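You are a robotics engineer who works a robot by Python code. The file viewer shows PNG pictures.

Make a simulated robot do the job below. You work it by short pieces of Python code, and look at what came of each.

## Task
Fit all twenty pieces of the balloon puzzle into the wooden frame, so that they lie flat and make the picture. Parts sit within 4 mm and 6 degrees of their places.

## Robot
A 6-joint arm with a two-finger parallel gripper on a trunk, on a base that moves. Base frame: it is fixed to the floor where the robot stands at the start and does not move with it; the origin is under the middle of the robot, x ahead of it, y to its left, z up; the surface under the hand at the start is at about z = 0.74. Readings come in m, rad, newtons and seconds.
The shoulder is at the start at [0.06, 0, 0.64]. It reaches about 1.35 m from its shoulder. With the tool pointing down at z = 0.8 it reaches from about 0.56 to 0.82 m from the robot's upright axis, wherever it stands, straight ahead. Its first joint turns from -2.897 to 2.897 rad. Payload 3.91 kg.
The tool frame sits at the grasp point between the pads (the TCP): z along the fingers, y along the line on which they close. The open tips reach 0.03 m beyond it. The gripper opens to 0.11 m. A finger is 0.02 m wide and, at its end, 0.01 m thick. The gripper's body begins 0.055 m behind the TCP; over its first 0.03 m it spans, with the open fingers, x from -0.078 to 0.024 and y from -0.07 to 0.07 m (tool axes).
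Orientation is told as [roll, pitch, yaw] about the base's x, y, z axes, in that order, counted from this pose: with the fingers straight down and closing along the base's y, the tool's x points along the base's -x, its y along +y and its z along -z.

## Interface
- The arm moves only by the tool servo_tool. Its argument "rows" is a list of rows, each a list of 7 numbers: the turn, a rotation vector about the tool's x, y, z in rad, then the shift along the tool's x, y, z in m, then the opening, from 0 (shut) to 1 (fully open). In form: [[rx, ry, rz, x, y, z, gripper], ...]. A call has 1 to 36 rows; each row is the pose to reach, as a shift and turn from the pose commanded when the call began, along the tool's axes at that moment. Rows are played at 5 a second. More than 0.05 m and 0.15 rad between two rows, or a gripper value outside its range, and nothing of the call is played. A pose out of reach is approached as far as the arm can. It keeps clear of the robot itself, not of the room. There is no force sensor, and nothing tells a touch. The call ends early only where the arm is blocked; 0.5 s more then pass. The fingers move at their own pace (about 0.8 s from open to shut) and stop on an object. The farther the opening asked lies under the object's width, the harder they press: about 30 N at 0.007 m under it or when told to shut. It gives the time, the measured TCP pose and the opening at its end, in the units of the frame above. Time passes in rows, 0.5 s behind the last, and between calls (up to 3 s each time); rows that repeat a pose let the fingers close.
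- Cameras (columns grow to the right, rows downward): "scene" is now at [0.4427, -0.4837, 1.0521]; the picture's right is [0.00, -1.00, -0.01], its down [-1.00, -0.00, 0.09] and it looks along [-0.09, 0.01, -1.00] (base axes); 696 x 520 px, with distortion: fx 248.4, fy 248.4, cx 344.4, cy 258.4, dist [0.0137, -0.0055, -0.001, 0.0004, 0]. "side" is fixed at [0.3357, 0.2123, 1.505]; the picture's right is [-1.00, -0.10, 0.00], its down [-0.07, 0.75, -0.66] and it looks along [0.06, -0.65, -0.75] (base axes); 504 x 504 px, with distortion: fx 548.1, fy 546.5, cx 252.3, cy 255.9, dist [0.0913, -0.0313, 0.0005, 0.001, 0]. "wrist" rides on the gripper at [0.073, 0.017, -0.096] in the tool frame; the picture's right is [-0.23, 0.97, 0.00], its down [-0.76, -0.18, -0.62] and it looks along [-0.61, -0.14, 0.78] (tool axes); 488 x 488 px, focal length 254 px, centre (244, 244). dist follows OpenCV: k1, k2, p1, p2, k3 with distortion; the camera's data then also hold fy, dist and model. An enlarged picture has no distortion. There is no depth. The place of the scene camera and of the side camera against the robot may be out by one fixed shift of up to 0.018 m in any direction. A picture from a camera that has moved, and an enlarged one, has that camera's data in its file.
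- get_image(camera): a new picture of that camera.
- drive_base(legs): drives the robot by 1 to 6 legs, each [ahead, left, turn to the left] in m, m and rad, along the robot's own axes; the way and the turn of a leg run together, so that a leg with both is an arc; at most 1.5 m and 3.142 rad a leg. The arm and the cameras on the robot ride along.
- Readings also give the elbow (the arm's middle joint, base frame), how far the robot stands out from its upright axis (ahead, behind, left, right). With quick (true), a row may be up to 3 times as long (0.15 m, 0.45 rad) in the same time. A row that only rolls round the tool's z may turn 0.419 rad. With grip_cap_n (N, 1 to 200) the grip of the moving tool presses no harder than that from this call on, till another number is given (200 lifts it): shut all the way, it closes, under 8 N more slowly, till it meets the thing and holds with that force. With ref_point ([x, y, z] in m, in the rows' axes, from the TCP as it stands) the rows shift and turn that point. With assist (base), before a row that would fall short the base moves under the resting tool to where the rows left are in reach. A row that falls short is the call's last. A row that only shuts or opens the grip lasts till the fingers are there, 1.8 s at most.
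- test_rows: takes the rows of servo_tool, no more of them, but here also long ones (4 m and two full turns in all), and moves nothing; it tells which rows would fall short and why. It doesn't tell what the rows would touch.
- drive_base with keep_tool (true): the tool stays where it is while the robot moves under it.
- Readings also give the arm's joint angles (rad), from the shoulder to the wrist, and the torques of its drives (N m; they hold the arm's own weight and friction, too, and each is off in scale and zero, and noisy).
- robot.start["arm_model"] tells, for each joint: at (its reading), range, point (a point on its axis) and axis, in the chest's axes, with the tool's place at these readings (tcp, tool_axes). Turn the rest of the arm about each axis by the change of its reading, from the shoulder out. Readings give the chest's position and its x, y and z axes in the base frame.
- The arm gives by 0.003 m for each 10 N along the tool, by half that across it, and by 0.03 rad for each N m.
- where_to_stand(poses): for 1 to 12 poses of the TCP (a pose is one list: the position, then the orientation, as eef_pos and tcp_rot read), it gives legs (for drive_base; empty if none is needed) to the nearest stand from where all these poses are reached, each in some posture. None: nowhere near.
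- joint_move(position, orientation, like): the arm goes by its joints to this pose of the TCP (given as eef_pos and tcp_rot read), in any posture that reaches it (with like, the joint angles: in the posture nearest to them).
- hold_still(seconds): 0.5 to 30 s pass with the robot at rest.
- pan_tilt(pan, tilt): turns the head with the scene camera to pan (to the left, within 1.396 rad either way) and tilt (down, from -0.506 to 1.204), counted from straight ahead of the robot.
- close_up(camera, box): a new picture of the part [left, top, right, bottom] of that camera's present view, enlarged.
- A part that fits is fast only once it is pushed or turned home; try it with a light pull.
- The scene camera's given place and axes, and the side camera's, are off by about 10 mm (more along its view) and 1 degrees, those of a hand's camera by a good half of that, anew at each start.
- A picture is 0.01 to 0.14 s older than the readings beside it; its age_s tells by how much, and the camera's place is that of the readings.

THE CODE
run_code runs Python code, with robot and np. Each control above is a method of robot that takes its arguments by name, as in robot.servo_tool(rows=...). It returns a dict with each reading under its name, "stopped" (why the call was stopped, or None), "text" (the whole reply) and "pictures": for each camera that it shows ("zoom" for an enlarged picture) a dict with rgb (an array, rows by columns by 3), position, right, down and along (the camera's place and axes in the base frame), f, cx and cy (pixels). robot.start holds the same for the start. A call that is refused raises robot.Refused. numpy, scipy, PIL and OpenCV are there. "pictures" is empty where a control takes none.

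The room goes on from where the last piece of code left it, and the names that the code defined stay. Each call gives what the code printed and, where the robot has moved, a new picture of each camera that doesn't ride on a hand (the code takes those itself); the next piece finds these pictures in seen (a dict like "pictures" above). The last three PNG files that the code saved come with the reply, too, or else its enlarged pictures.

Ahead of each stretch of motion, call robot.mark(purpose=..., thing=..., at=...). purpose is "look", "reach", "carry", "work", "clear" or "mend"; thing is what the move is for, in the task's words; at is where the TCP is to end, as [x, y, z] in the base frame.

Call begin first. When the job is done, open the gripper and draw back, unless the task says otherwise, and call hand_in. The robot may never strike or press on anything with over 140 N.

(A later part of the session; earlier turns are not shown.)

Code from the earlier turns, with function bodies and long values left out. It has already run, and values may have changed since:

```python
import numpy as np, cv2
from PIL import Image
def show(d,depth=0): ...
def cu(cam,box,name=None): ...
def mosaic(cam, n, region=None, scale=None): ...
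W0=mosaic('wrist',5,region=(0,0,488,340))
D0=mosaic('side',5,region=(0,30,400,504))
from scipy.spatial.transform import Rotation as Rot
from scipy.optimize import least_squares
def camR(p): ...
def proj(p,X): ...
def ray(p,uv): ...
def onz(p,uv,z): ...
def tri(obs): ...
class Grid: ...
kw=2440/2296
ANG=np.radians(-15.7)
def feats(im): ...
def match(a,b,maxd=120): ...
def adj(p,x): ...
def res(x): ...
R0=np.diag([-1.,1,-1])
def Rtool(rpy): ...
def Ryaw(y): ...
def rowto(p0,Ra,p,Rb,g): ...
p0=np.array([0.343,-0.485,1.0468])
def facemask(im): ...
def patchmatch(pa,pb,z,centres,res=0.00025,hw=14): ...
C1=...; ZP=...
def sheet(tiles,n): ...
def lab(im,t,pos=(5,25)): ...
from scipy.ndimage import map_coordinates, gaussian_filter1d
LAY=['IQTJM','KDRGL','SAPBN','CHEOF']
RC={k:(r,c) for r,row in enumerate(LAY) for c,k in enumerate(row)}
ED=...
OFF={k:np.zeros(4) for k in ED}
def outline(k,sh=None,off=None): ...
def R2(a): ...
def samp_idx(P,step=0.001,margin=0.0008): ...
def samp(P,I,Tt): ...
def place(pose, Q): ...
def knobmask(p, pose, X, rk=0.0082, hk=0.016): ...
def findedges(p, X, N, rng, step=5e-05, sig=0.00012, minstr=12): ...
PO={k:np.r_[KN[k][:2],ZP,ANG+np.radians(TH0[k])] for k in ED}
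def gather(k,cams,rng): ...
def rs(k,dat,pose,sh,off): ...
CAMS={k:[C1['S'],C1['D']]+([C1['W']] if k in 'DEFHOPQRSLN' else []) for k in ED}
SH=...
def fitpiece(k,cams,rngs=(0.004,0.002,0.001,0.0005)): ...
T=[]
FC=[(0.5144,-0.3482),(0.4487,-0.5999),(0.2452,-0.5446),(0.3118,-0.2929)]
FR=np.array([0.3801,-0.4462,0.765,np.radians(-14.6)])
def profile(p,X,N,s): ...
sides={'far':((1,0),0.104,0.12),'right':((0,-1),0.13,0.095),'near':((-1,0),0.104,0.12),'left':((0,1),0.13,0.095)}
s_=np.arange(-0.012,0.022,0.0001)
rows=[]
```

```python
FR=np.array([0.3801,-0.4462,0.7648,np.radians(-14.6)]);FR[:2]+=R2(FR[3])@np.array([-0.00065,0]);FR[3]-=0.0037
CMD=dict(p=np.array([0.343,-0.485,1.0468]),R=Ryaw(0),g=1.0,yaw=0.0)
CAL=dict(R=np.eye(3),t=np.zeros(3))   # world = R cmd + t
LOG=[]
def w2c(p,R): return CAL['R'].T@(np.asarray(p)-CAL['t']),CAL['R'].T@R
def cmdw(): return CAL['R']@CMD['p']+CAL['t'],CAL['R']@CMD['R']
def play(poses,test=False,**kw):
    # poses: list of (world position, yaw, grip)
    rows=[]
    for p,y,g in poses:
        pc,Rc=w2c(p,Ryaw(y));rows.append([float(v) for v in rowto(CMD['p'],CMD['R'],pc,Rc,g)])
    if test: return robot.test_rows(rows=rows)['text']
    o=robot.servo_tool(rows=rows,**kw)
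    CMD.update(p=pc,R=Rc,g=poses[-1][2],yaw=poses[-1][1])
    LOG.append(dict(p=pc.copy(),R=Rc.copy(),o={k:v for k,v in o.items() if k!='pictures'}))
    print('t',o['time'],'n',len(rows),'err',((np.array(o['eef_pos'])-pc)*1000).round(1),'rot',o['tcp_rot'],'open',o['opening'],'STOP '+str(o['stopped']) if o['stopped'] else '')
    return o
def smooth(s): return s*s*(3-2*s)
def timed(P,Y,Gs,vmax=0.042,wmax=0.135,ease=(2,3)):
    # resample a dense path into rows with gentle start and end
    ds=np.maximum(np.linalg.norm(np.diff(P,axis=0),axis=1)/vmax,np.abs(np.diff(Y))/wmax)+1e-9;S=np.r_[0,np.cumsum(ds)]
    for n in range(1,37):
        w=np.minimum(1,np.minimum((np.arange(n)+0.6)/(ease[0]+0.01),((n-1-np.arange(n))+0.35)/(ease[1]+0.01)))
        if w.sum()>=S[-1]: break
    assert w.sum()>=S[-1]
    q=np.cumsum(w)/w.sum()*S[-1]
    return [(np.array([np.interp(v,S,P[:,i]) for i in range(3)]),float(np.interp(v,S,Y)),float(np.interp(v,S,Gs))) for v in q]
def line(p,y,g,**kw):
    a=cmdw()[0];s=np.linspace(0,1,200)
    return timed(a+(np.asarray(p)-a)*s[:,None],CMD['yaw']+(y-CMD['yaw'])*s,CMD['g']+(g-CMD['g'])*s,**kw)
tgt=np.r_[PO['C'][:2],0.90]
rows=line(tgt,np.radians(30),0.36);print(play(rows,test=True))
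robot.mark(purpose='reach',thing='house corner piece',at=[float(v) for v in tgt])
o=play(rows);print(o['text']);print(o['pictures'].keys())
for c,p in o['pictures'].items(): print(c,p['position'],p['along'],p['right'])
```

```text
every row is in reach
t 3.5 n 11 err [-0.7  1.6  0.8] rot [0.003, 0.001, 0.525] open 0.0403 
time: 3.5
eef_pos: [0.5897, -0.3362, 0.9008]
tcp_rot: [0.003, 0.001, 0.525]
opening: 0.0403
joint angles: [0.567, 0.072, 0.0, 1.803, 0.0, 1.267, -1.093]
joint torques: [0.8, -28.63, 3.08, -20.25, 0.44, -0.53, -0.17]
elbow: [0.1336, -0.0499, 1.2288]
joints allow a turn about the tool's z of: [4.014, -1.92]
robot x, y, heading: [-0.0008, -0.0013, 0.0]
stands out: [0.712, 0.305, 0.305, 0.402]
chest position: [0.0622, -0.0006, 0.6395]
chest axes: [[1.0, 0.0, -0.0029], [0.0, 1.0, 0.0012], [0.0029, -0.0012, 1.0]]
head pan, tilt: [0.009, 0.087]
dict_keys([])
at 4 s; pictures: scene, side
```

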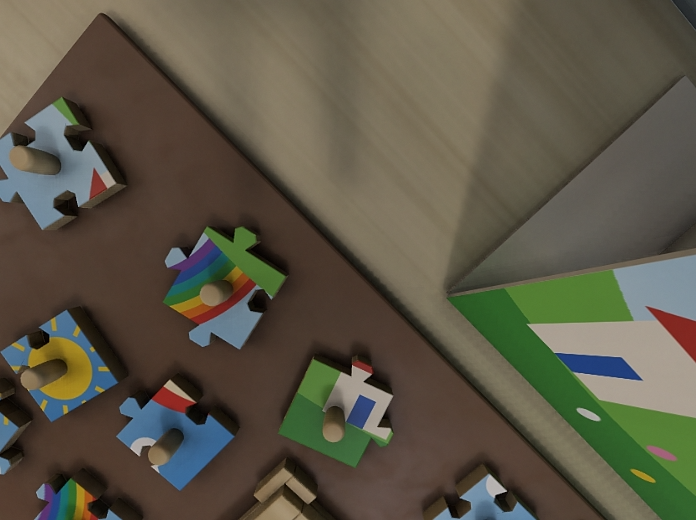

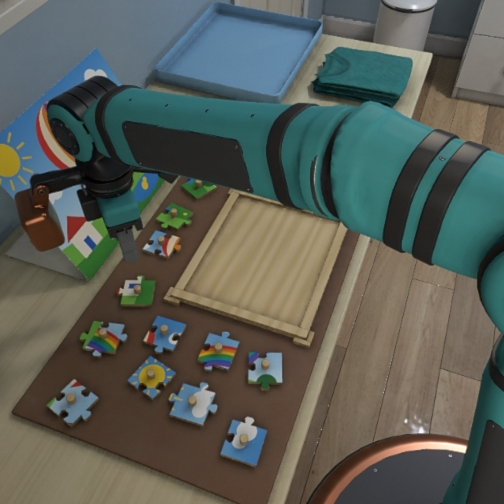

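```python
for c,p in seen.items(): print(c,p['position'],p['along'],p['right'],np.degrees(np.arctan2(-p['down'][1],-p['down'][0])))
W1=mosaic('wrist',3);S1=mosaic('scene',2)
print(W1['position'],W1['along'],W1['right'])
def sv(im,name='o.png',w=None):
    if w: im=cv2.resize(im,(w,int(im.shape[0]*w/im.shape[1])),interpolation=cv2.INTER_AREA)
    Image.fromarray(im).save(name)
pd=cu('side',[0,130,170,300])
```

```text
scene [ 0.6742 -0.2862  0.9054] [-0.0831 -0.0341 -0.996 ] [ 0.5009 -0.8654 -0.0122] 30.12517795594243
side [0.3357 0.2123 1.505 ] [ 0.0648 -0.6528 -0.7547] [-0.9951 -0.0987  0.    ] -84.33473280427172
[ 0.5191 -0.3592  0.9966] [ 0.5935  0.1818 -0.784 ] [-0.2899  0.9571  0.0025]
at 4 s; pictures: 143_zoom.png, 144_zoom.png, 145_zoom.png
```

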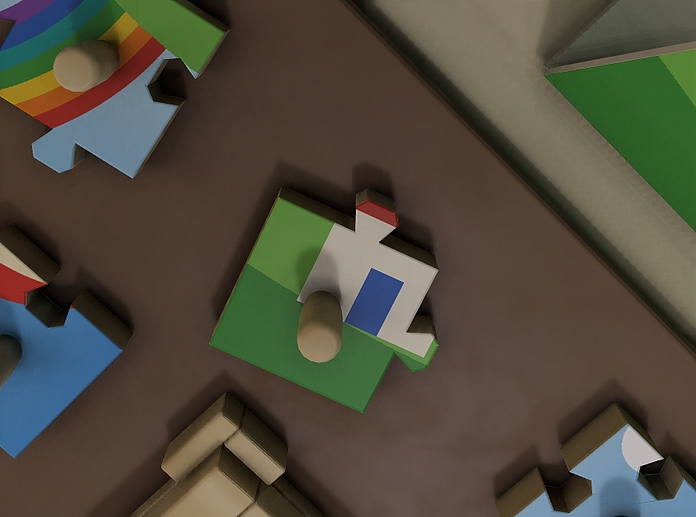

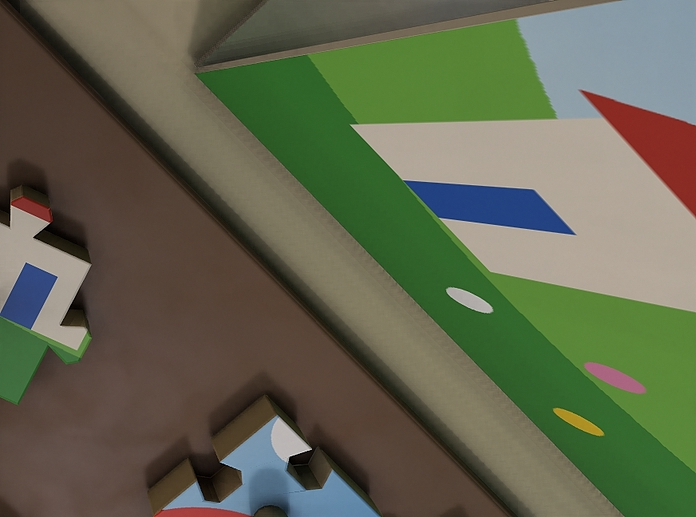

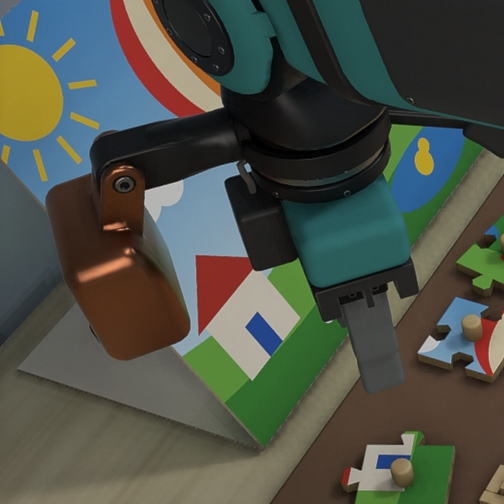

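```python
sv(W1['rgb'],'o.png',1000);sv(pd['rgb'],'o2.png')
```

```text
at 4 s; pictures: o.png, o2.png
```

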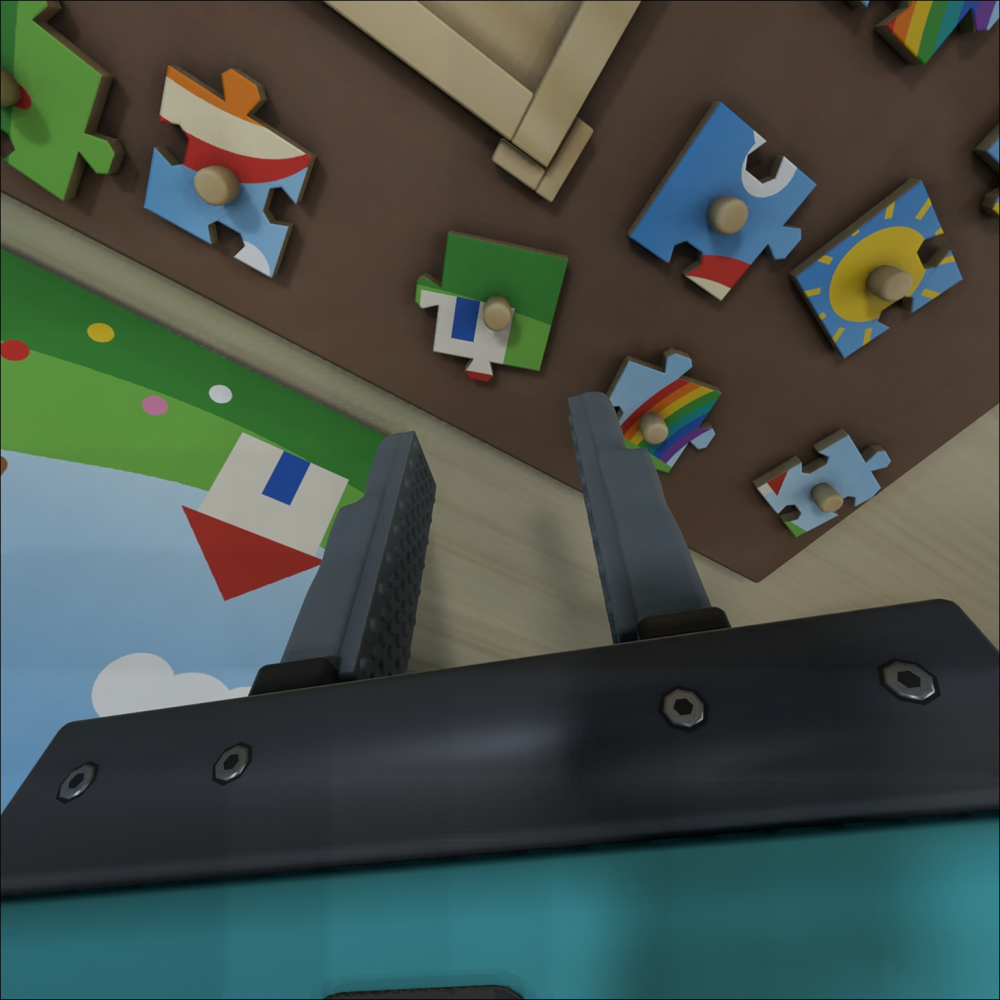

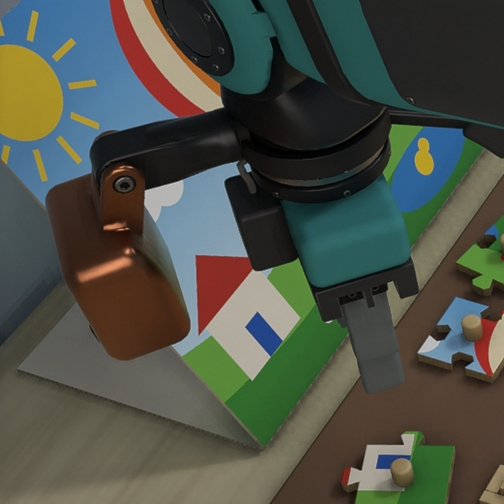

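```python
def setpose(p,pos,R):
    q=dict(p);q['position']=np.array(pos);q['right'],q['down'],q['along']=R.T;return q
def inview(p,X):
    d=(X-np.asarray(p['position']))@camR(p);uv=proj(p,X);H,W=p['rgb'].shape[:2]
    return (d[:,2]>0.02)&(uv[:,0]>0)&(uv[:,0]<W)&(uv[:,1]>0)&(uv[:,1]<H)
def edgeobs(p,keys,rng,poses=None,occl=None):
    poses=poses or PO;O=[]
    for k in keys:
        P=outline(k);I,Tt=samp_idx(P);Q,N=samp(P,I,Tt);X=place(poses[k],Q);N3=np.c_[N@R2(poses[k][3]).T,np.zeros(len(N))]
        v=inview(p,X)&knobmask(p,poses[k],X)
        if occl is not None: v&=occl(p,X)
        if v.sum()<10: continue
        X,N3,Q,N=X[v],N3[v],Q[v],N[v]
        d,ok=findedges(p,X,N3,rng)
        O.append(dict(k=k,uv=proj(p,X+d[:,None]*N3)[ok],X=X[ok],N3=N3[ok],Q=Q[ok],N=N[ok]))
    return O
def fitcam(p,keys,rngs=(0.004,0.003,0.002,0.001,0.0005),occl=None,verbose=True):
    if 'flt' not in p: p['flt']=p['rgb'].astype(np.float32)
    for rng in rngs:
        O=edgeobs(p,keys,rng,occl=occl);uv=np.vstack([o['uv'] for o in O]);X=np.vstack([o['X'] for o in O]);N=np.vstack([o['N3'] for o in O]);sc=max(0.0001,rng/6)
        r=least_squares(lambda x:np.r_[((onz(adj(p,x),uv,X[:,2])-X)*N).sum(1)/sc,x[:3]/0.005,x[3:]/0.002],np.zeros(6),loss='cauchy',x_scale=[.01]*3+[.001]*3)
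        p=adj(p,r.x)
    if verbose: print('fit',len(uv),''.join(o['k'] for o in O),'med mm',round(np.median(np.abs(r.fun[:-6]))*sc*1000,3))
    return p
def rel(p,tp,tR): return tR.T@(np.asarray(p['position'])-tp),tR.T@camR(p)
def absol(he,tp,tR): return tp+tR@he[0],tR@he[1]
HE={c:rel(C1[c],p0,Ryaw(0)) for c in 'WS'}
tp,tR=cmdw()
Wf=fitcam(setpose(W1,*absol(HE['W'],tp,tR)),'CDJIBAE');Sf=fitcam(setpose(S1,*absol(HE['S'],tp,tR)),'CDJIBA')
for c,pf in (('W',Wf),('S',Sf)):
    h=rel(pf,tp,tR);print(c,(HE[c][0]*1000).round(2),(h[0]*1000).round(2),Rot.from_matrix(h[1]@HE[c][1].T).as_rotvec().round(4))
print('S in W',rel(C1['S'],C1['W']['position'],camR(C1['W']))[0]*1000,rel(Sf,Wf['position'],camR(Wf))[0]*1000)
VIEWS=[dict(p=p0.copy(),R=Ryaw(0),W=(C1['W']['position'],camR(C1['W'])),o=robot.start),dict(p=CMD['p'].copy(),R=CMD['R'].copy(),W=(Wf['position'],camR(Wf)),o=LOG[-1]['o'])]
# housing, in tool axes
pb=dict(C1['D']);pb.update(f=1263.6,cx=166.2,cy=581.8);pe=dict(C1['D']);pe.update(f=pd['f'],cx=pd['cx'],cy=pd['cy'])
a=setpose(pb,*rel(pb,p0,Ryaw(0)));b=setpose(pe,*rel(pe,tp,tR))
for nm,u1,u2 in [('bolt',(130,38),(124,184)),('botfront',(80,184),(114,357)),('topfront',(67,97),(72,272)),('tip',(247,333),(364,390)),('screw',(286,103),(347,193))]:
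    X=tri([(a,u1),(b,u2)]);print(nm,X.round(4),proj(a,X).round(),proj(b,X).round())
```

```text
fit 1545 CDJIBAE med mm 0.043
fit 1302 CDJIBA med mm 0.03
W [ 73.29  17.48 -97.  ] [ 74.4   19.06 -97.  ] [-0.0015  0.0015 -0.0008]
S [-110.74   -7.34    2.14] [-106.26   -7.92    2.54] [-0.0017  0.0017 -0.0011]
S in W [ 18.53260829  83.40571993 192.38841782] [ 15.4057479   81.33273924 190.84799962]
bolt [-0.086   0.0191 -0.1377] [130.  38.] [124. 184.]
botfront [-0.1159  0.0331 -0.0542] [ 80. 184.] [114. 357.]
topfront [-0.1195  0.0317 -0.1084] [69. 96.] [ 69. 274.]
tip [-0.0092 -0.0391  0.1011] [252. 331.] [359. 394.]
screw [ 0.0024  0.0374 -0.115 ] [287. 103.] [346. 194.]
at 4 s; pictures: none, as the robot has not moved
```

```python
def zoomat(cam,pose_p,X,size,margin=0):
    # enlarged picture round world point X; pose_p carries the fitted pose
    b=dict(wrist=(254.2,244,244,488,488),side=(548.1,252.3,255.9,504,504),scene=(248.4,344.4,258.4,696,520))[cam]
    q=dict(pose_p);q.update(f=b[0],cx=b[1],cy=b[2]);uv=proj(q,X);w=size;h=size*b[4]/b[3]
    l=np.clip(uv[0]-w/2,0,b[3]-w);t=np.clip(uv[1]-h/2,0,b[4]-h)
    z=cu(cam,[round(l),round(t),round(l+w),round(t+h)]);return setpose(z,pose_p['position'],camR(pose_p))
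def drawfingers(p,tp,tR,op,col=(255,0,255),s=2):
    im=cv2.resize(p['rgb'],None,fx=s,fy=s,interpolation=cv2.INTER_CUBIC)
    for sg in (-1,1):
        for z in (0.03,):
            c=np.array([[-.01,sg*op/2,z],[.01,sg*op/2,z],[.01,sg*(op/2+.01),z],[-.01,sg*(op/2+.01),z]])
            cv2.polylines(im,[((proj(p,tp+c@tR.T)+.5)*s*16).astype(np.int32)],True,col,1,cv2.LINE_AA,4)
        for x in (-.01,.01):
            c=np.array([[x,sg*op/2,.03],[x,sg*op/2,-.02]]);cv2.polylines(im,[((proj(p,tp+c@tR.T)+.5)*s*16).astype(np.int32)],False,col,1,cv2.LINE_AA,4)
    return im
HEN=rel(robot.start['pictures']['wrist'],np.array(robot.start['eef_pos']),Rtool(robot.start['tcp_rot']));print(HEN[0])
def toolfromcam(p,he): 
    R=camR(p)@he[1].T;return np.asarray(p['position'])-R@he[0],R
tp1,tR1=toolfromcam(Wf,HE['W'])
zw=zoomat('wrist',Wf,tp1+tR1@[0,0,0.015],140);zd=zoomat('side',C1['D'],tp1+tR1@[0,0,0.015],60)
sv(np.hstack([drawfingers(zw,tp1,tR1,0.0403)[:976],drawfingers(zd,tp1,tR1,0.0403)[:976]]))
```

```text
[ 0.07216103  0.01693517 -0.097817  ]
at 4 s; pictures: o.png
```

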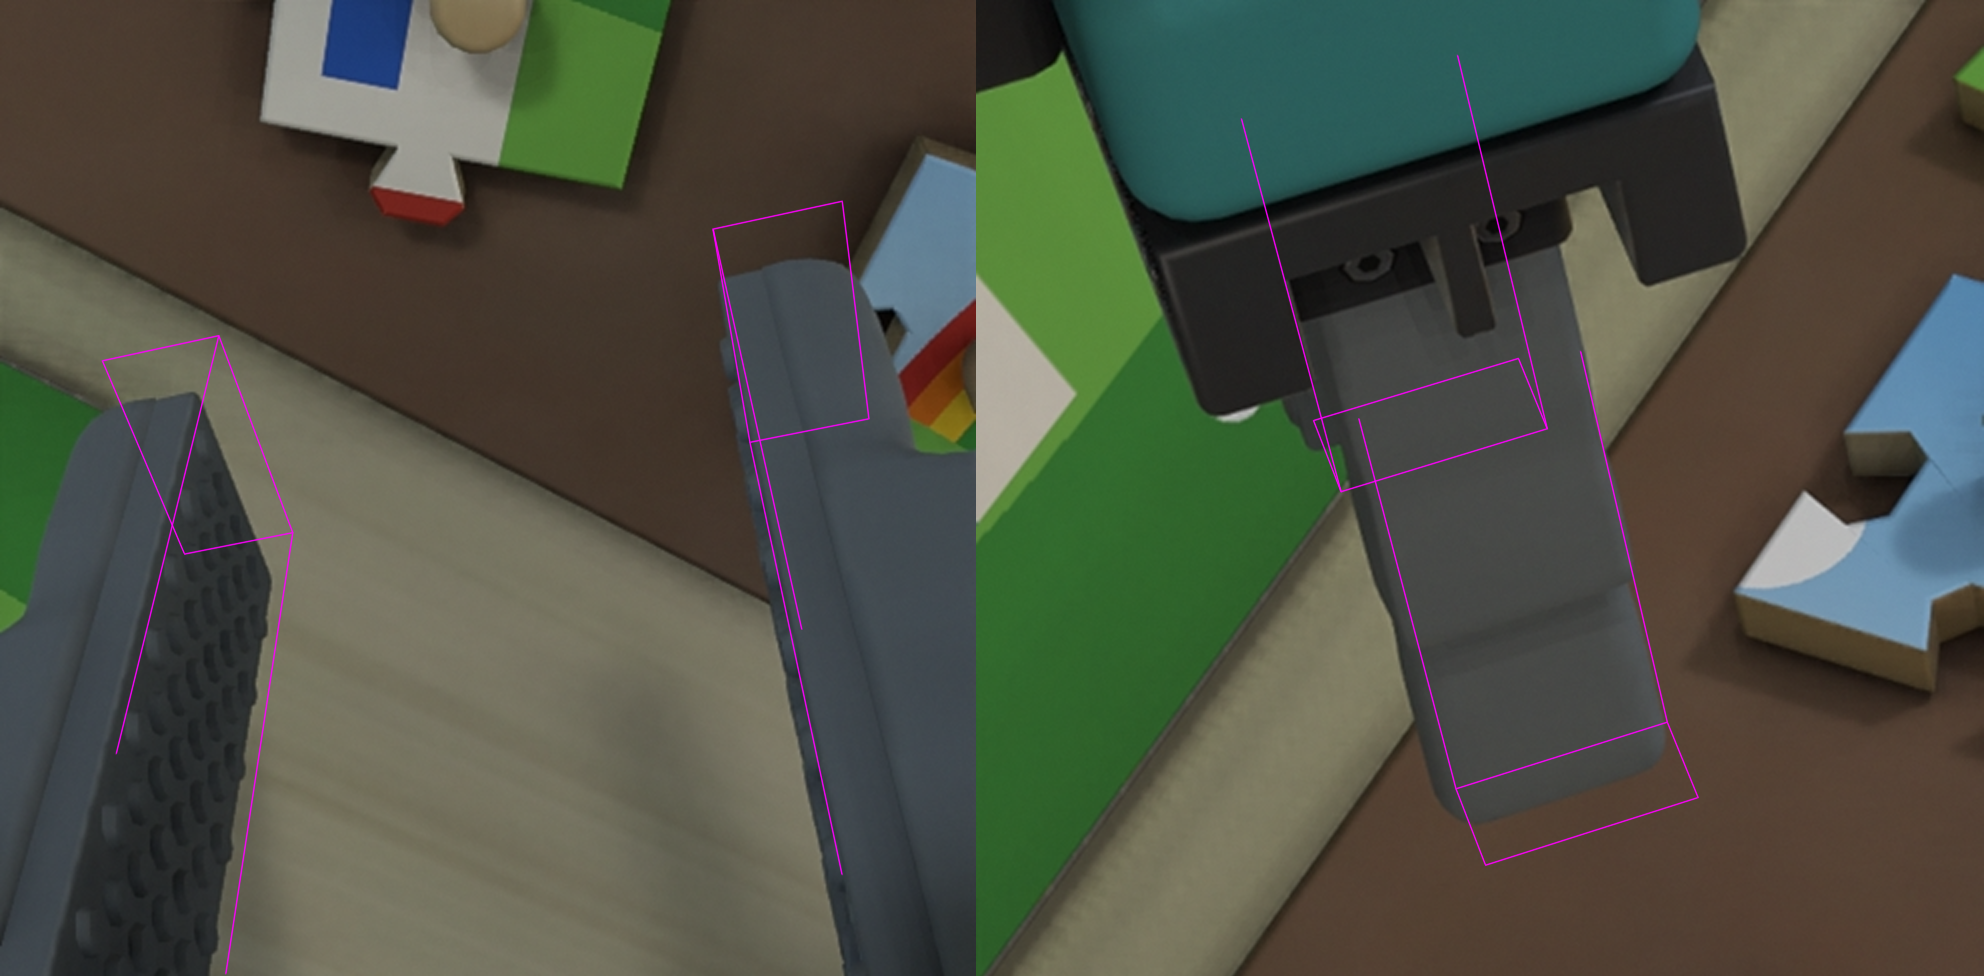

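```python
cor=[(zw,(199/2-.5,393/2-.5),(0.01,-1,0.0403)),(zw,(272/2-.5,578/2-.5),(-0.01,-1,0.0403)),(zw,(719/2-.5,280/2-.5),(0.01,1,0.0403)),
 (W0,np.array((683,1047))*kw,(0.01,-1,0.11)),(W0,np.array((748,1170))*kw,(-0.01,-1,0.11)),(W0,np.array((1623,846))*kw,(0.01,1,0.11)),(W0,np.array((1624,1000))*kw,(-0.01,1,0.11))]
def rr(x):
    r=[]
    for p,uv,(xx,sg,op) in cor:
        q=setpose(p,HE['W'][0]+x[:3],Rot.from_rotvec([0,0,x[5]]).as_matrix()@HE['W'][1]);r.append((proj(q,[xx*x[4],sg*(op/2+x[3]),0.03])-uv)/p['f']*1000)
    return np.r_[np.concatenate(r),x[5]/0.01]
r=least_squares(rr,[0,0,0,0,1,0],x_scale=[1e-3]*4+[.1,.01]);print(r.x.round(4),r.fun.round(1))
HEW=(HE['W'][0]+r.x[:3],HE['W'][1])
tp1,tR1=toolfromcam(Wf,HEW);print(tp1,tp)
tp0,tR0=toolfromcam(C1['W'],HEW);print(tp0,p0)
zd0=setpose(D0,C1['D']['position'],camR(C1['D']))
i0=drawfingers(zd0,tp0,tR0,0.11,s=2)[500:1476,2600:3300]
sv(np.hstack([drawfingers(zw,tp1,tR1,0.0403)[:976],drawfingers(zd,tp1,tR1,0.0403)[:976,200:900],i0]),w=1700)
```

```text
[1.500e-03 1.000e-03 5.400e-03 7.000e-04 9.737e-01 1.100e-03] [-0.1 -0.2  1.2  3.3  0.7  1.1 -2.3 -0.3  1.4 -2.3  0.5  0.4 -1.3 -2.1
  0.1]
[ 0.59026662 -0.33698573  0.90520811] [ 0.59040214 -0.33782082  0.9       ]
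[ 0.34454018 -0.48597883  1.0521545 ] [ 0.343  -0.485   1.0468]
at 4 s; pictures: o.png
```

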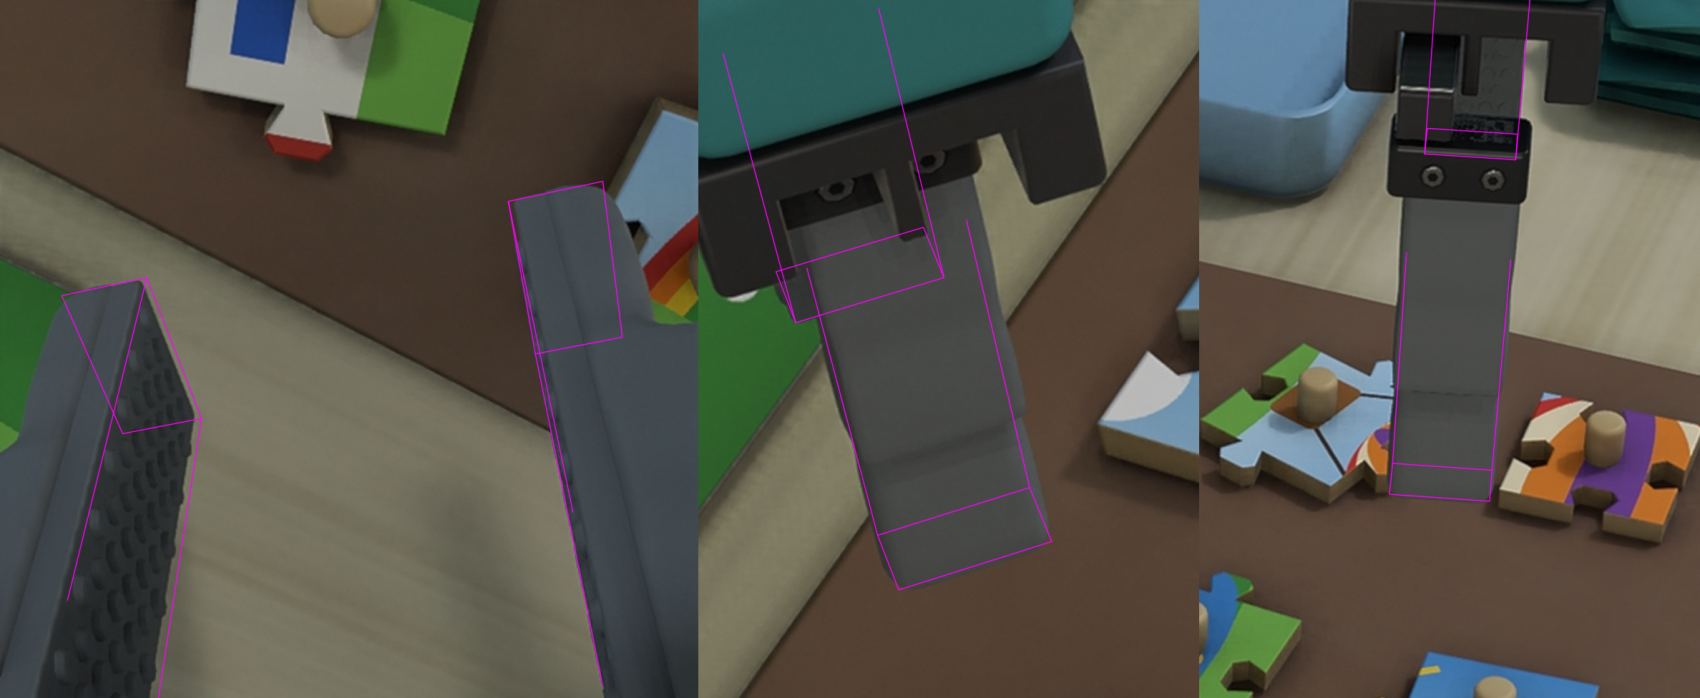

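```python
CAL['t']=tp1-CMD['p']
ZG=ZP+0.0325
tgt=np.r_[PO['C'][:2],ZG]
robot.mark(purpose='reach',thing='house corner piece',at=[float(v) for v in w2c(tgt,R0)[0]])
o=play(line(tgt,np.radians(30),0.30,vmax=0.035))
def fingermask(tp,tR,op):
    # true where the sight line to X misses fingers and body
    def f(p,X):
        c=(np.asarray(p['position'])-tp)@tR;Xt=(X-tp)@tR;ok=np.ones(len(X),bool)
        for z in np.arange(0.031,-0.09,-0.002):
            q=Xt+(c-Xt)*((z-Xt[:,2])/(c[2]-Xt[:,2]))[:,None];th=0.0125 if z>0.012 else 0.022
            if z>-0.053: hit=(np.abs(q[:,0])<0.0125)&(np.abs(q[:,1])>op/2-0.002)&(np.abs(q[:,1])<op/2+th)
            else: hit=(np.abs(q[:,0])<0.03)&(np.abs(q[:,1])<0.075)
            ok&=~(hit&(z<Xt[:,2]))
        return ok
    return f
def overlay(p,keys,poses=None,s=1):
    poses=poses or PO;im=cv2.resize(p['rgb'],None,fx=s,fy=s,interpolation=cv2.INTER_CUBIC)
    for k in keys:
        X=place(poses[k],outline(k))
        if inview(p,X).any(): cv2.polylines(im,[(((proj(p,X)+.5)*s-.5)*16).astype(np.int32)],True,(255,0,255),1,cv2.LINE_AA,4)
    return im
W2=mosaic('wrist',3,region=(0,0,488,320));tp,tR=cmdw()
Wf=fitcam(setpose(W2,*absol(HEW,tp,tR)),'CDJIBA',occl=fingermask(tp,tR,o['opening']))
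t2,R2_=toolfromcam(Wf,HEW);print((t2-tp)*1000,Rot.from_matrix(R2_@tR.T).as_rotvec())
VIEWS.append(dict(p=CMD['p'].copy(),R=CMD['R'].copy(),W=(Wf['position'],camR(Wf)),o=LOG[-1]['o']))
```

```text
t 5.3 n 6 err [-0.2  1.3  0.6] rot [-0.001, 0.008, 0.523] open 0.0333 
fit 565 CDJB med mm 0.027
[0.60501267 0.3006135  0.08069917] [-4.32614774e-03 -4.81742444e-05  2.09091302e-04]
at 5 s; pictures: scene, side, 159_zoom.png, 160_zoom.png, 161_zoom.png
```

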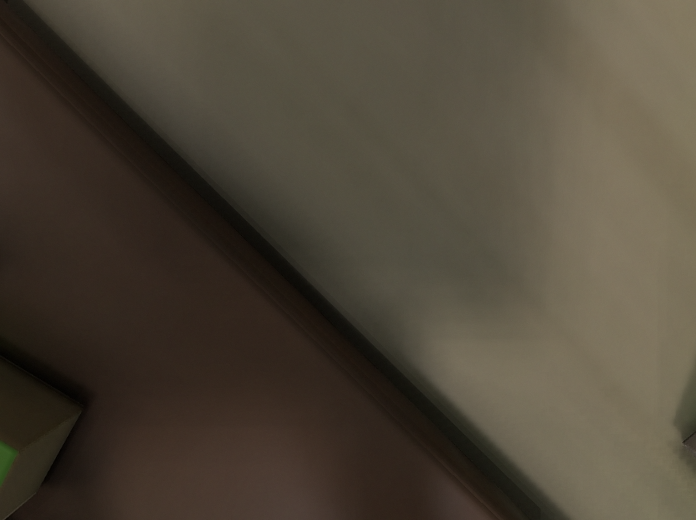

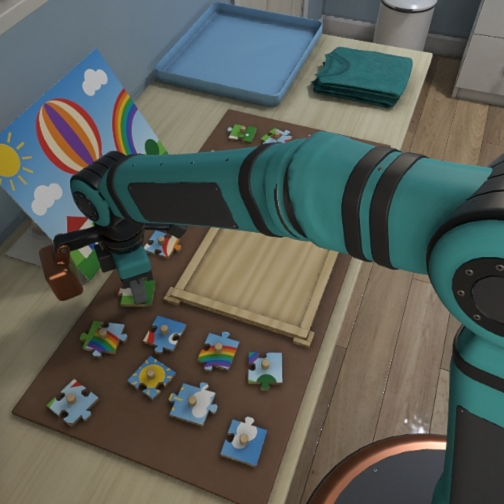

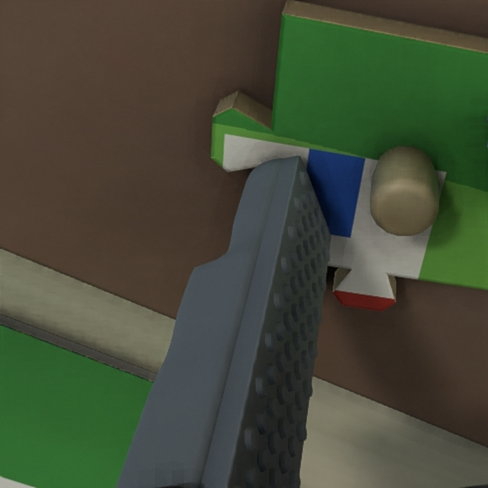

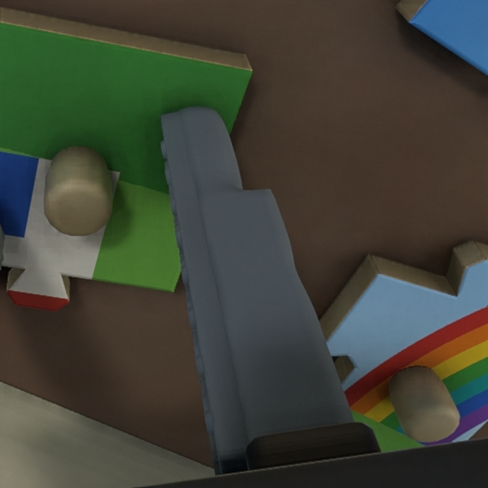

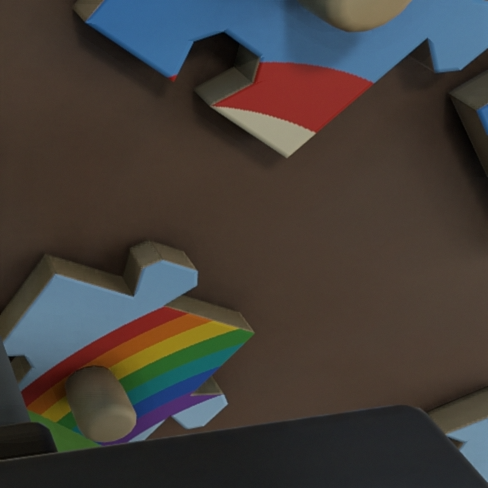

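```python
sv(overlay(Wf,'CDJIBA'))
```

```text
at 5 s; pictures: o.png
```

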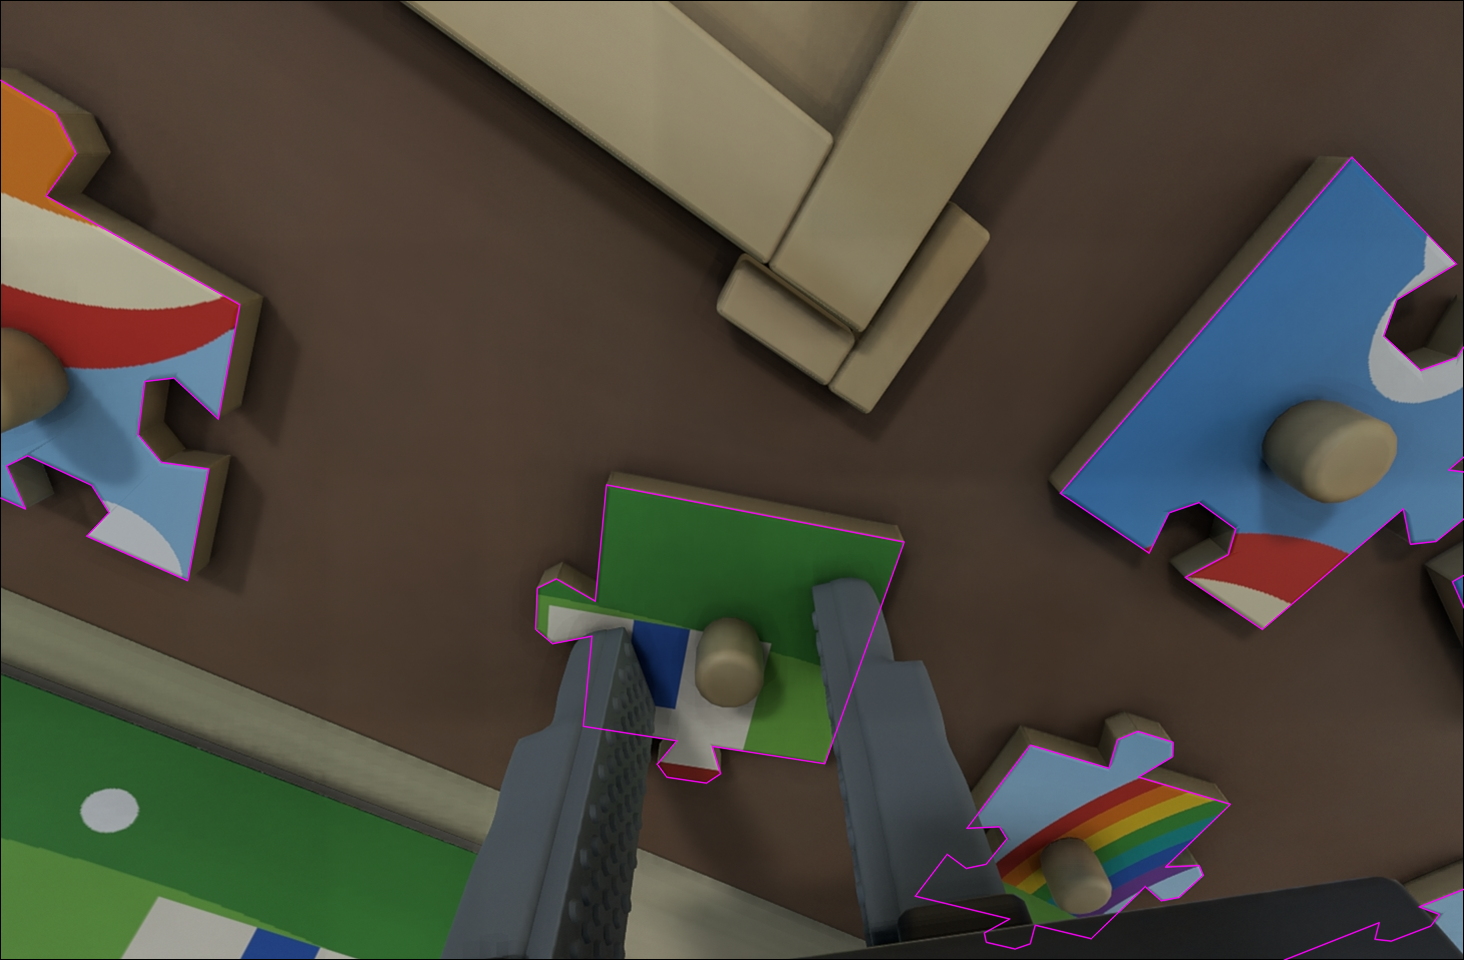

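```python
def grip(g):
    p,_=cmdw();return play([(p,CMD['yaw'],g)])
o=grip(0.0)
def heldfit(p,k,pose,occl,rngs=(0.003,0.002,0.001,0.0005),tilt=True):
    # pose of piece k in the frame of p's pose: x,y,z,yaw and two tilts
    q=p
    if 'flt' not in q: q['flt']=q['rgb'].astype(np.float32)
    c=np.asarray(pose[:3],float)
    def cam(x):  # moving the piece by x equals moving the camera the other way
        Rm=Rot.from_rotvec(x[3:6]).as_matrix()
        return setpose(p,c+Rm.T@(np.asarray(p['position'])-c-x[:3]),Rm.T@camR(p))
    x=np.zeros(6)
    for rng in rngs:
        q=cam(x);Rm=Rot.from_rotvec(x[3:6]).as_matrix()
        oc=(lambda pp,X:occl(p,c+x[:3]+(X-c)@Rm.T)) if occl else None
        o=edgeobs(q,k,rng,{k:pose},oc)[0];sc=max(0.0001,rng/6);big=rng>0.0011
        r=least_squares(lambda y:np.r_[((onz(cam(y),o['uv'],c[2])-o['X'])*o['N3']).sum(1)/sc,y[3:5]/(0.002 if big or not tilt else 0.03),y[2]/(0.0003 if big else 0.01)],x,loss='cauchy',x_scale=[.001]*3+[.01]*3);x=r.x
    return np.r_[c+x[:3],pose[3]+x[5]],x[3:5],len(o['uv']),np.median(np.abs(r.fun[:-3]))*sc*1000
W3=mosaic('wrist',3,region=(0,0,488,320));fm=fingermask(t2,R2_,o['opening'])
Wg=fitcam(setpose(W3,Wf['position'],camR(Wf)),'DJIBA',occl=fm,rngs=(.002,.001,.0005))
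t3,R3=toolfromcam(Wg,HEW);print((t3-tp)*1000,Rot.from_matrix(R3@tR.T).as_rotvec())
h=heldfit(Wg,'C',PO['C'],fm);print((h[0]-PO['C'])*1000,h[1:])
z=zoomat('wrist',Wg,PO['C'][:3],140);h=heldfit(z,'C',PO['C'],fm);print((h[0]-PO['C'])*1000,h[1:]);print('in tool',(h[0][:3]-t3)@R3*1000)
sv(overlay(z,'C',{'C':h[0]},2))
```

```text
t 5.9 n 1 err [-0.2  1.1  1.1] rot [0.002, -0.002, 0.523] open 0.0109 
fit 474 DJIB med mm 0.024
[0.6755091  0.15893616 0.51799578] [ 9.97113948e-04 -5.71588914e-03  7.08651302e-05]
[ 0.28958139 -0.37653955  0.51765659  0.9150572 ] (array([-0.00636803, -0.00584134]), 125, np.float64(0.010466502548729517))
[ 0.31871952 -0.35664913  0.47516364  1.08576633] (array([-0.00598419, -0.00717599]), 124, np.float64(0.010343964432289852))
in tool [ 0.74410513 -0.2031676  32.53973081]
at 6 s; pictures: scene, side, o.png
```

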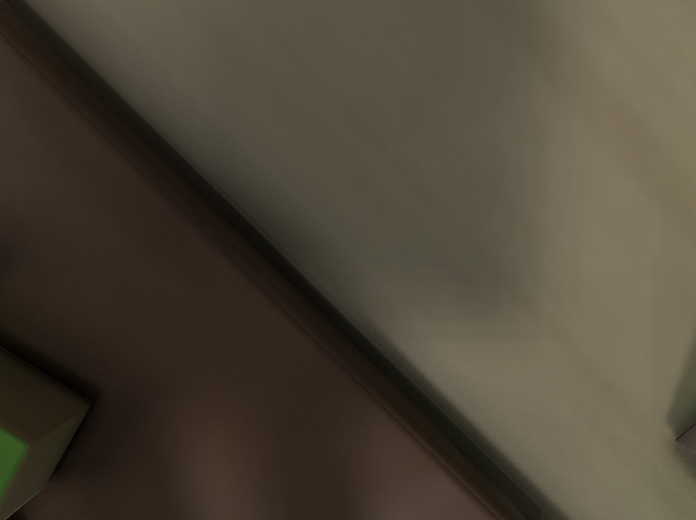

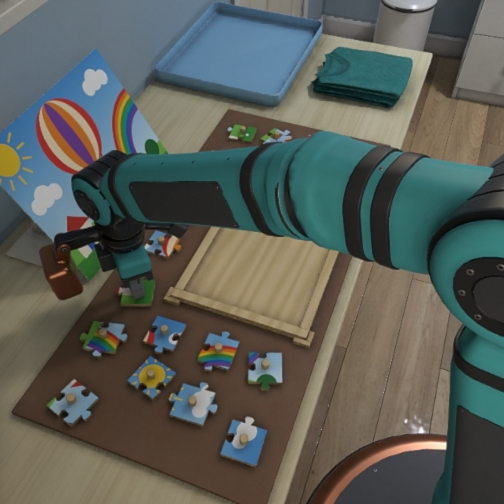

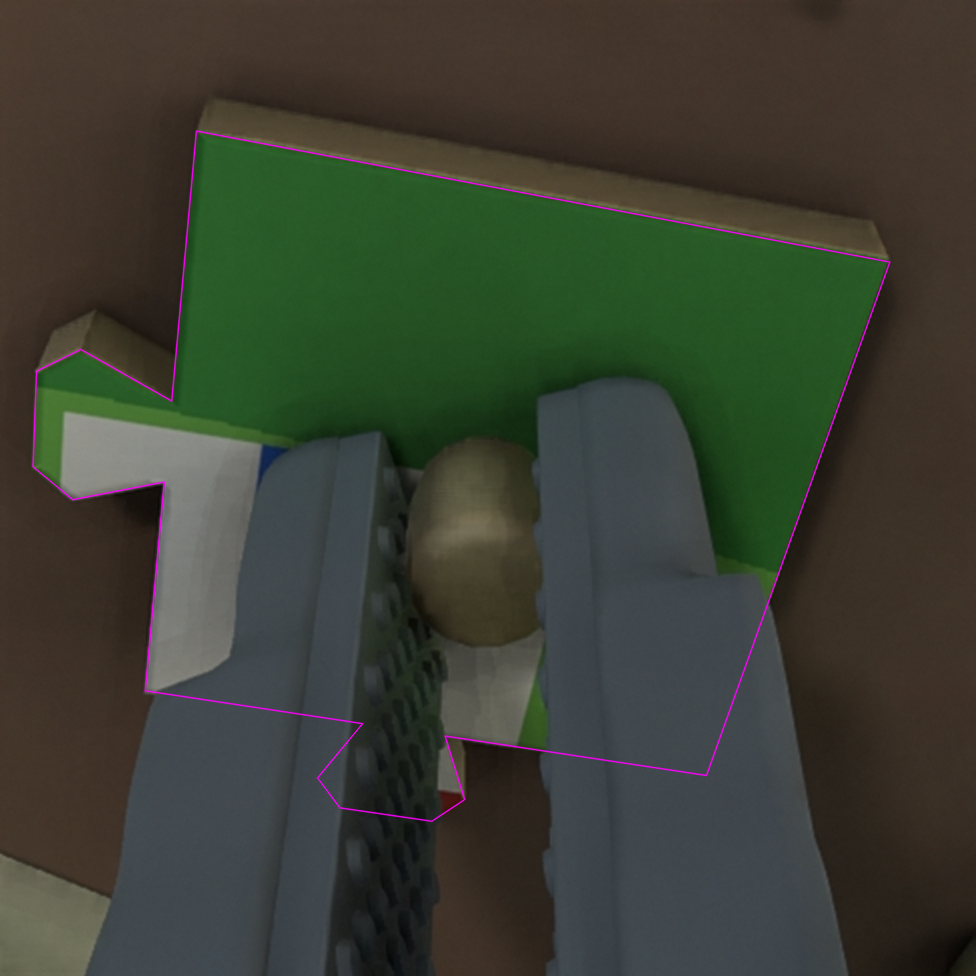

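```python
HELD=dict(k='C',p=(h[0][:3]-t3)@R3,yaw=h[0][3]-(np.arctan2(R3[0,1]*-1,R3[1,1])))
print(HELD)
FP=np.array([0.1045,0.1305,0.016,0.0005])  # inner half sizes, rim width, edge radius
SIDES=[((1,0),0),((0,-1),1),((-1,0),0),((0,1),1)]
def rimpts(cpos,fr,fp,side,outer,t):
    # silhouette points of a rounded rim edge as seen from cpos, carried to the top plane
    n,ax=SIDES[side];n=np.array(n,float);tt=np.array([n[1],-n[0]]);sg=1 if outer else -1
    d=fp[ax]+(fp[2] if outer else 0);r=fp[3]
    cl=(np.asarray(cpos)[:2]-fr[:2])@R2(fr[3]);tanv=sg*(d-cl@n)/(cpos[2]-fr[2])  # >0: edge hides its side face
    a=np.arctan(max(tanv,0));off=-r+r/np.cos(a)-r*np.tan(a)
    Q=(d+sg*off)*n+t[:,None]*tt
    return place(fr,Q),np.tile(np.r_[R2(fr[3])@n*sg,0],(len(t),1)),tanv
def rimedges(p,X,N,rng,minstr):
    s=np.arange(-rng-0.0005,rng+0.0005,0.00005);Tn=np.cross(N,[0,0,1.])
    pr=sum(profile(p,X+o*Tn,N,s).mean(2) for o in np.linspace(-.001,.001,7))/7
    g=-gaussian_filter1d(pr,2.4,axis=1,order=1)*6;sc=g*(np.abs(s)<=rng);j=sc.argmax(1).clip(1,len(s)-2);i=np.arange(len(X))
    a,b,c=g[i,j-1],g[i,j],g[i,j+1];dj=((a-c)/(2*np.minimum(a+c-2*b,-1e-6))).clip(-1,1)
    return s[j]+dj*0.00005,(sc[i,j]>minstr)&(np.abs(s[j])<rng-0.0001)&inview(p,X+0.002*Tn)&inview(p,X-0.002*Tn)&inview(p,X+0.002*N)&inview(p,X-0.002*N)
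def rimobs(p,rng,occl=None,inner=True):
    O=[]
    for side in range(4):
        L=FP[1-SIDES[side][1]]
        for outer in ((True,False) if inner else (True,)):
            t=np.arange(-L+0.007,L-0.007,0.002);X,N,tv=rimpts(p['position'],FR,FP,side,outer,t)
            if tv<0.02: continue
            v=inview(p,X)
            if occl is not None: v&=occl(p,X)
            if v.sum()<4: continue
            d,ok=rimedges(p,X[v],N[v],rng,15 if outer else 6)
            if ok.sum()>3: O.append(dict(side=side,outer=outer,t=t[v][ok],uv=proj(p,X[v]+d[:,None]*N[v])[ok],d=d[ok],tv=tv))
    return O
def rimres(p,o,fr,fp):
    X,N,_=rimpts(p['position'],fr,fp,o['side'],o['outer'],o['t']);return ((onz(p,o['uv'],fr[2])-X)*N).sum(1)
RV=[('S0',C1['S']),('W0',C1['W']),('D0',C1['D']),('S1',Sf),('W2',Wf),('W3',Wg)]
for rng in (0.001,0.0006):
    RO=[(n,p,o) for n,p in RV for o in rimobs(p,rng)]
    r=least_squares(lambda x:np.r_[np.concatenate([rimres(p,o,x[:4],x[4:]) for n,p,o in RO])/0.0001,(x[7]-0.0005)/0.0002],np.r_[FR,FP],loss='cauchy',x_scale=1e-3);FR=r.x[:4];FP=r.x[4:]
print(FR,FP*1000)
for n,p,o in RO: e=rimres(p,o,FR,FP)*1000;print(n,o['side'],o['outer'],len(e),round(o['tv'],2),np.median(e).round(2),np.median(np.abs(e-np.median(e))).round(2))
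```

```text
{'k': 'C', 'p': array([ 0.00074411, -0.00020317,  0.03253973]), 'yaw': np.float64(-0.42688797708915904)}
[ 0.37948015 -0.44597866  0.76488007 -0.25947431] [104.82167707 130.9398498   15.84916205   0.70119855]
S0 0 True 124 0.13 0.0 0.01
S0 1 True 98 0.43 0.01 0.02
S0 2 True 124 0.73 -0.01 0.01
S0 3 True 98 0.62 -0.01 0.01
W0 0 True 124 0.58 -0.03 0.05
W0 1 True 98 0.26 -0.01 0.02
W0 2 True 124 0.05 -0.01 0.01
W0 3 True 80 0.52 0.03 0.01
D0 0 True 124 0.44 0.0 0.02
D0 1 True 98 1.03 0.0 0.02
D0 2 False 124 0.14 -0.03 0.06
D0 3 False 98 0.66 0.02 0.03
W2 0 True 20 0.09 0.07 0.01
W2 0 False 7 0.05 0.12 0.0
W2 3 True 7 0.23 -0.04 0.0
W3 0 True 20 0.09 0.09 0.0
W3 0 False 7 0.04 0.1 0.0
W3 3 True 7 0.23 -0.04 0.0
at 6 s; pictures: none, as the robot has not moved
```

```python
FP[:2]+=FP[2]-0.016;FP[2]=0.016
PITCH=0.05215;ZF=0.7651
def slot(k):
    r,c=RC[k];return np.r_[FR[:2]+R2(FR[3])@np.array([(1.5-r)*PITCH,(2-c)*PITCH]),ZF,FR[3]]
def wrap(a): return (a+np.pi)%(2*np.pi)-np.pi
def arc(b,y,g,top,v0=0.02,v1=0.02,g_from=0.3,vmax=0.044,wmax=0.138,e0=0.010,e1=0.006):
    a=cmdw()[0];b=np.asarray(b,float);d=b[:2]-a[:2];L=np.linalg.norm(d);u=d/max(L,1e-9);rr=min(0.06,L/2)
    pts=[(0,z) for z in np.linspace(a[2],a[2]+v0,20)]
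    pts+=[(rr*(1-np.cos(t)),a[2]+v0+(top-a[2]-v0)*np.sin(t)) for t in np.linspace(0,np.pi/2,60)[1:]]
    pts+=[(x,top) for x in np.linspace(rr,L-rr,100)[1:]]
    pts+=[(L-rr*(1-np.cos(t)),b[2]+v1+(top-b[2]-v1)*np.sin(t)) for t in np.linspace(np.pi/2,0,60)[1:]]
    pts+=[(L,z) for z in np.linspace(b[2]+v1,b[2],20)[1:]]
    pts=np.array(pts);P=np.c_[a[:2]+pts[:,:1]*u,pts[:,1]];S=np.r_[0,np.cumsum(np.linalg.norm(np.diff(P,axis=0),axis=1))]
    f=np.clip((S-v0)/(S[-1]-v0-v1),0,1);f=0.7*f+0.3*smooth(f) if abs(y-CMD['yaw'])<1 else f
    Y=CMD['yaw']+(y-CMD['yaw'])*f;Gs=CMD['g']+(g-CMD['g'])*np.clip((f-g_from)/0.4,0,1)
    v=np.minimum(vmax,np.minimum(e0+0.55*S,e1+0.5*(S[-1]-S)))
    T=np.r_[0,np.cumsum(np.maximum(np.diff(S)/v[1:],np.abs(np.diff(Y))/wmax)+1e-9)];n=int(np.ceil(T[-1]));assert n<=36,n
    return [(np.array([np.interp(t,T,P[:,i]) for i in range(3)]),float(np.interp(t,T,Y)),float(np.interp(t,T,Gs))) for t in np.arange(1,n+1)/n*T[-1]]
def tcp_for(pose,yaw_hint):
    y=yaw_hint+wrap(pose[3]-HELD['yaw']-yaw_hint);return pose[:3]-Ryaw(y)@HELD['p'],y
def mark(purpose,thing,p): robot.mark(purpose=purpose,thing=thing,at=[round(float(v),4) for v in w2c(p,R0)[0]])
CAL['t']=CAL['t']+np.array([0.0003,-0.0003,0.0002])
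sl=slot('C');hv=sl.copy();hv[2]+=0.009
p,y=tcp_for(hv,0.2);rows=arc(p,y,0,0.845);print(play(rows,test=True),np.degrees(y))
mark('carry','house corner piece',p);o=play(rows)
W4=mosaic('wrist',3,region=(0,0,488,320));tp,tR=cmdw();W4=setpose(W4,*absol(HEW,tp,tR))
sv(overlay(W4,'CNLJM',dict(PO,C=hv)))
```

```text
every row is in reach 9.592096717089001
t 8.6 n 11 err [-0.2  3.7  2.9] rot [0.006, 0.002, 0.169] open 0.0109
at 9 s; pictures: scene, side, o.png
```

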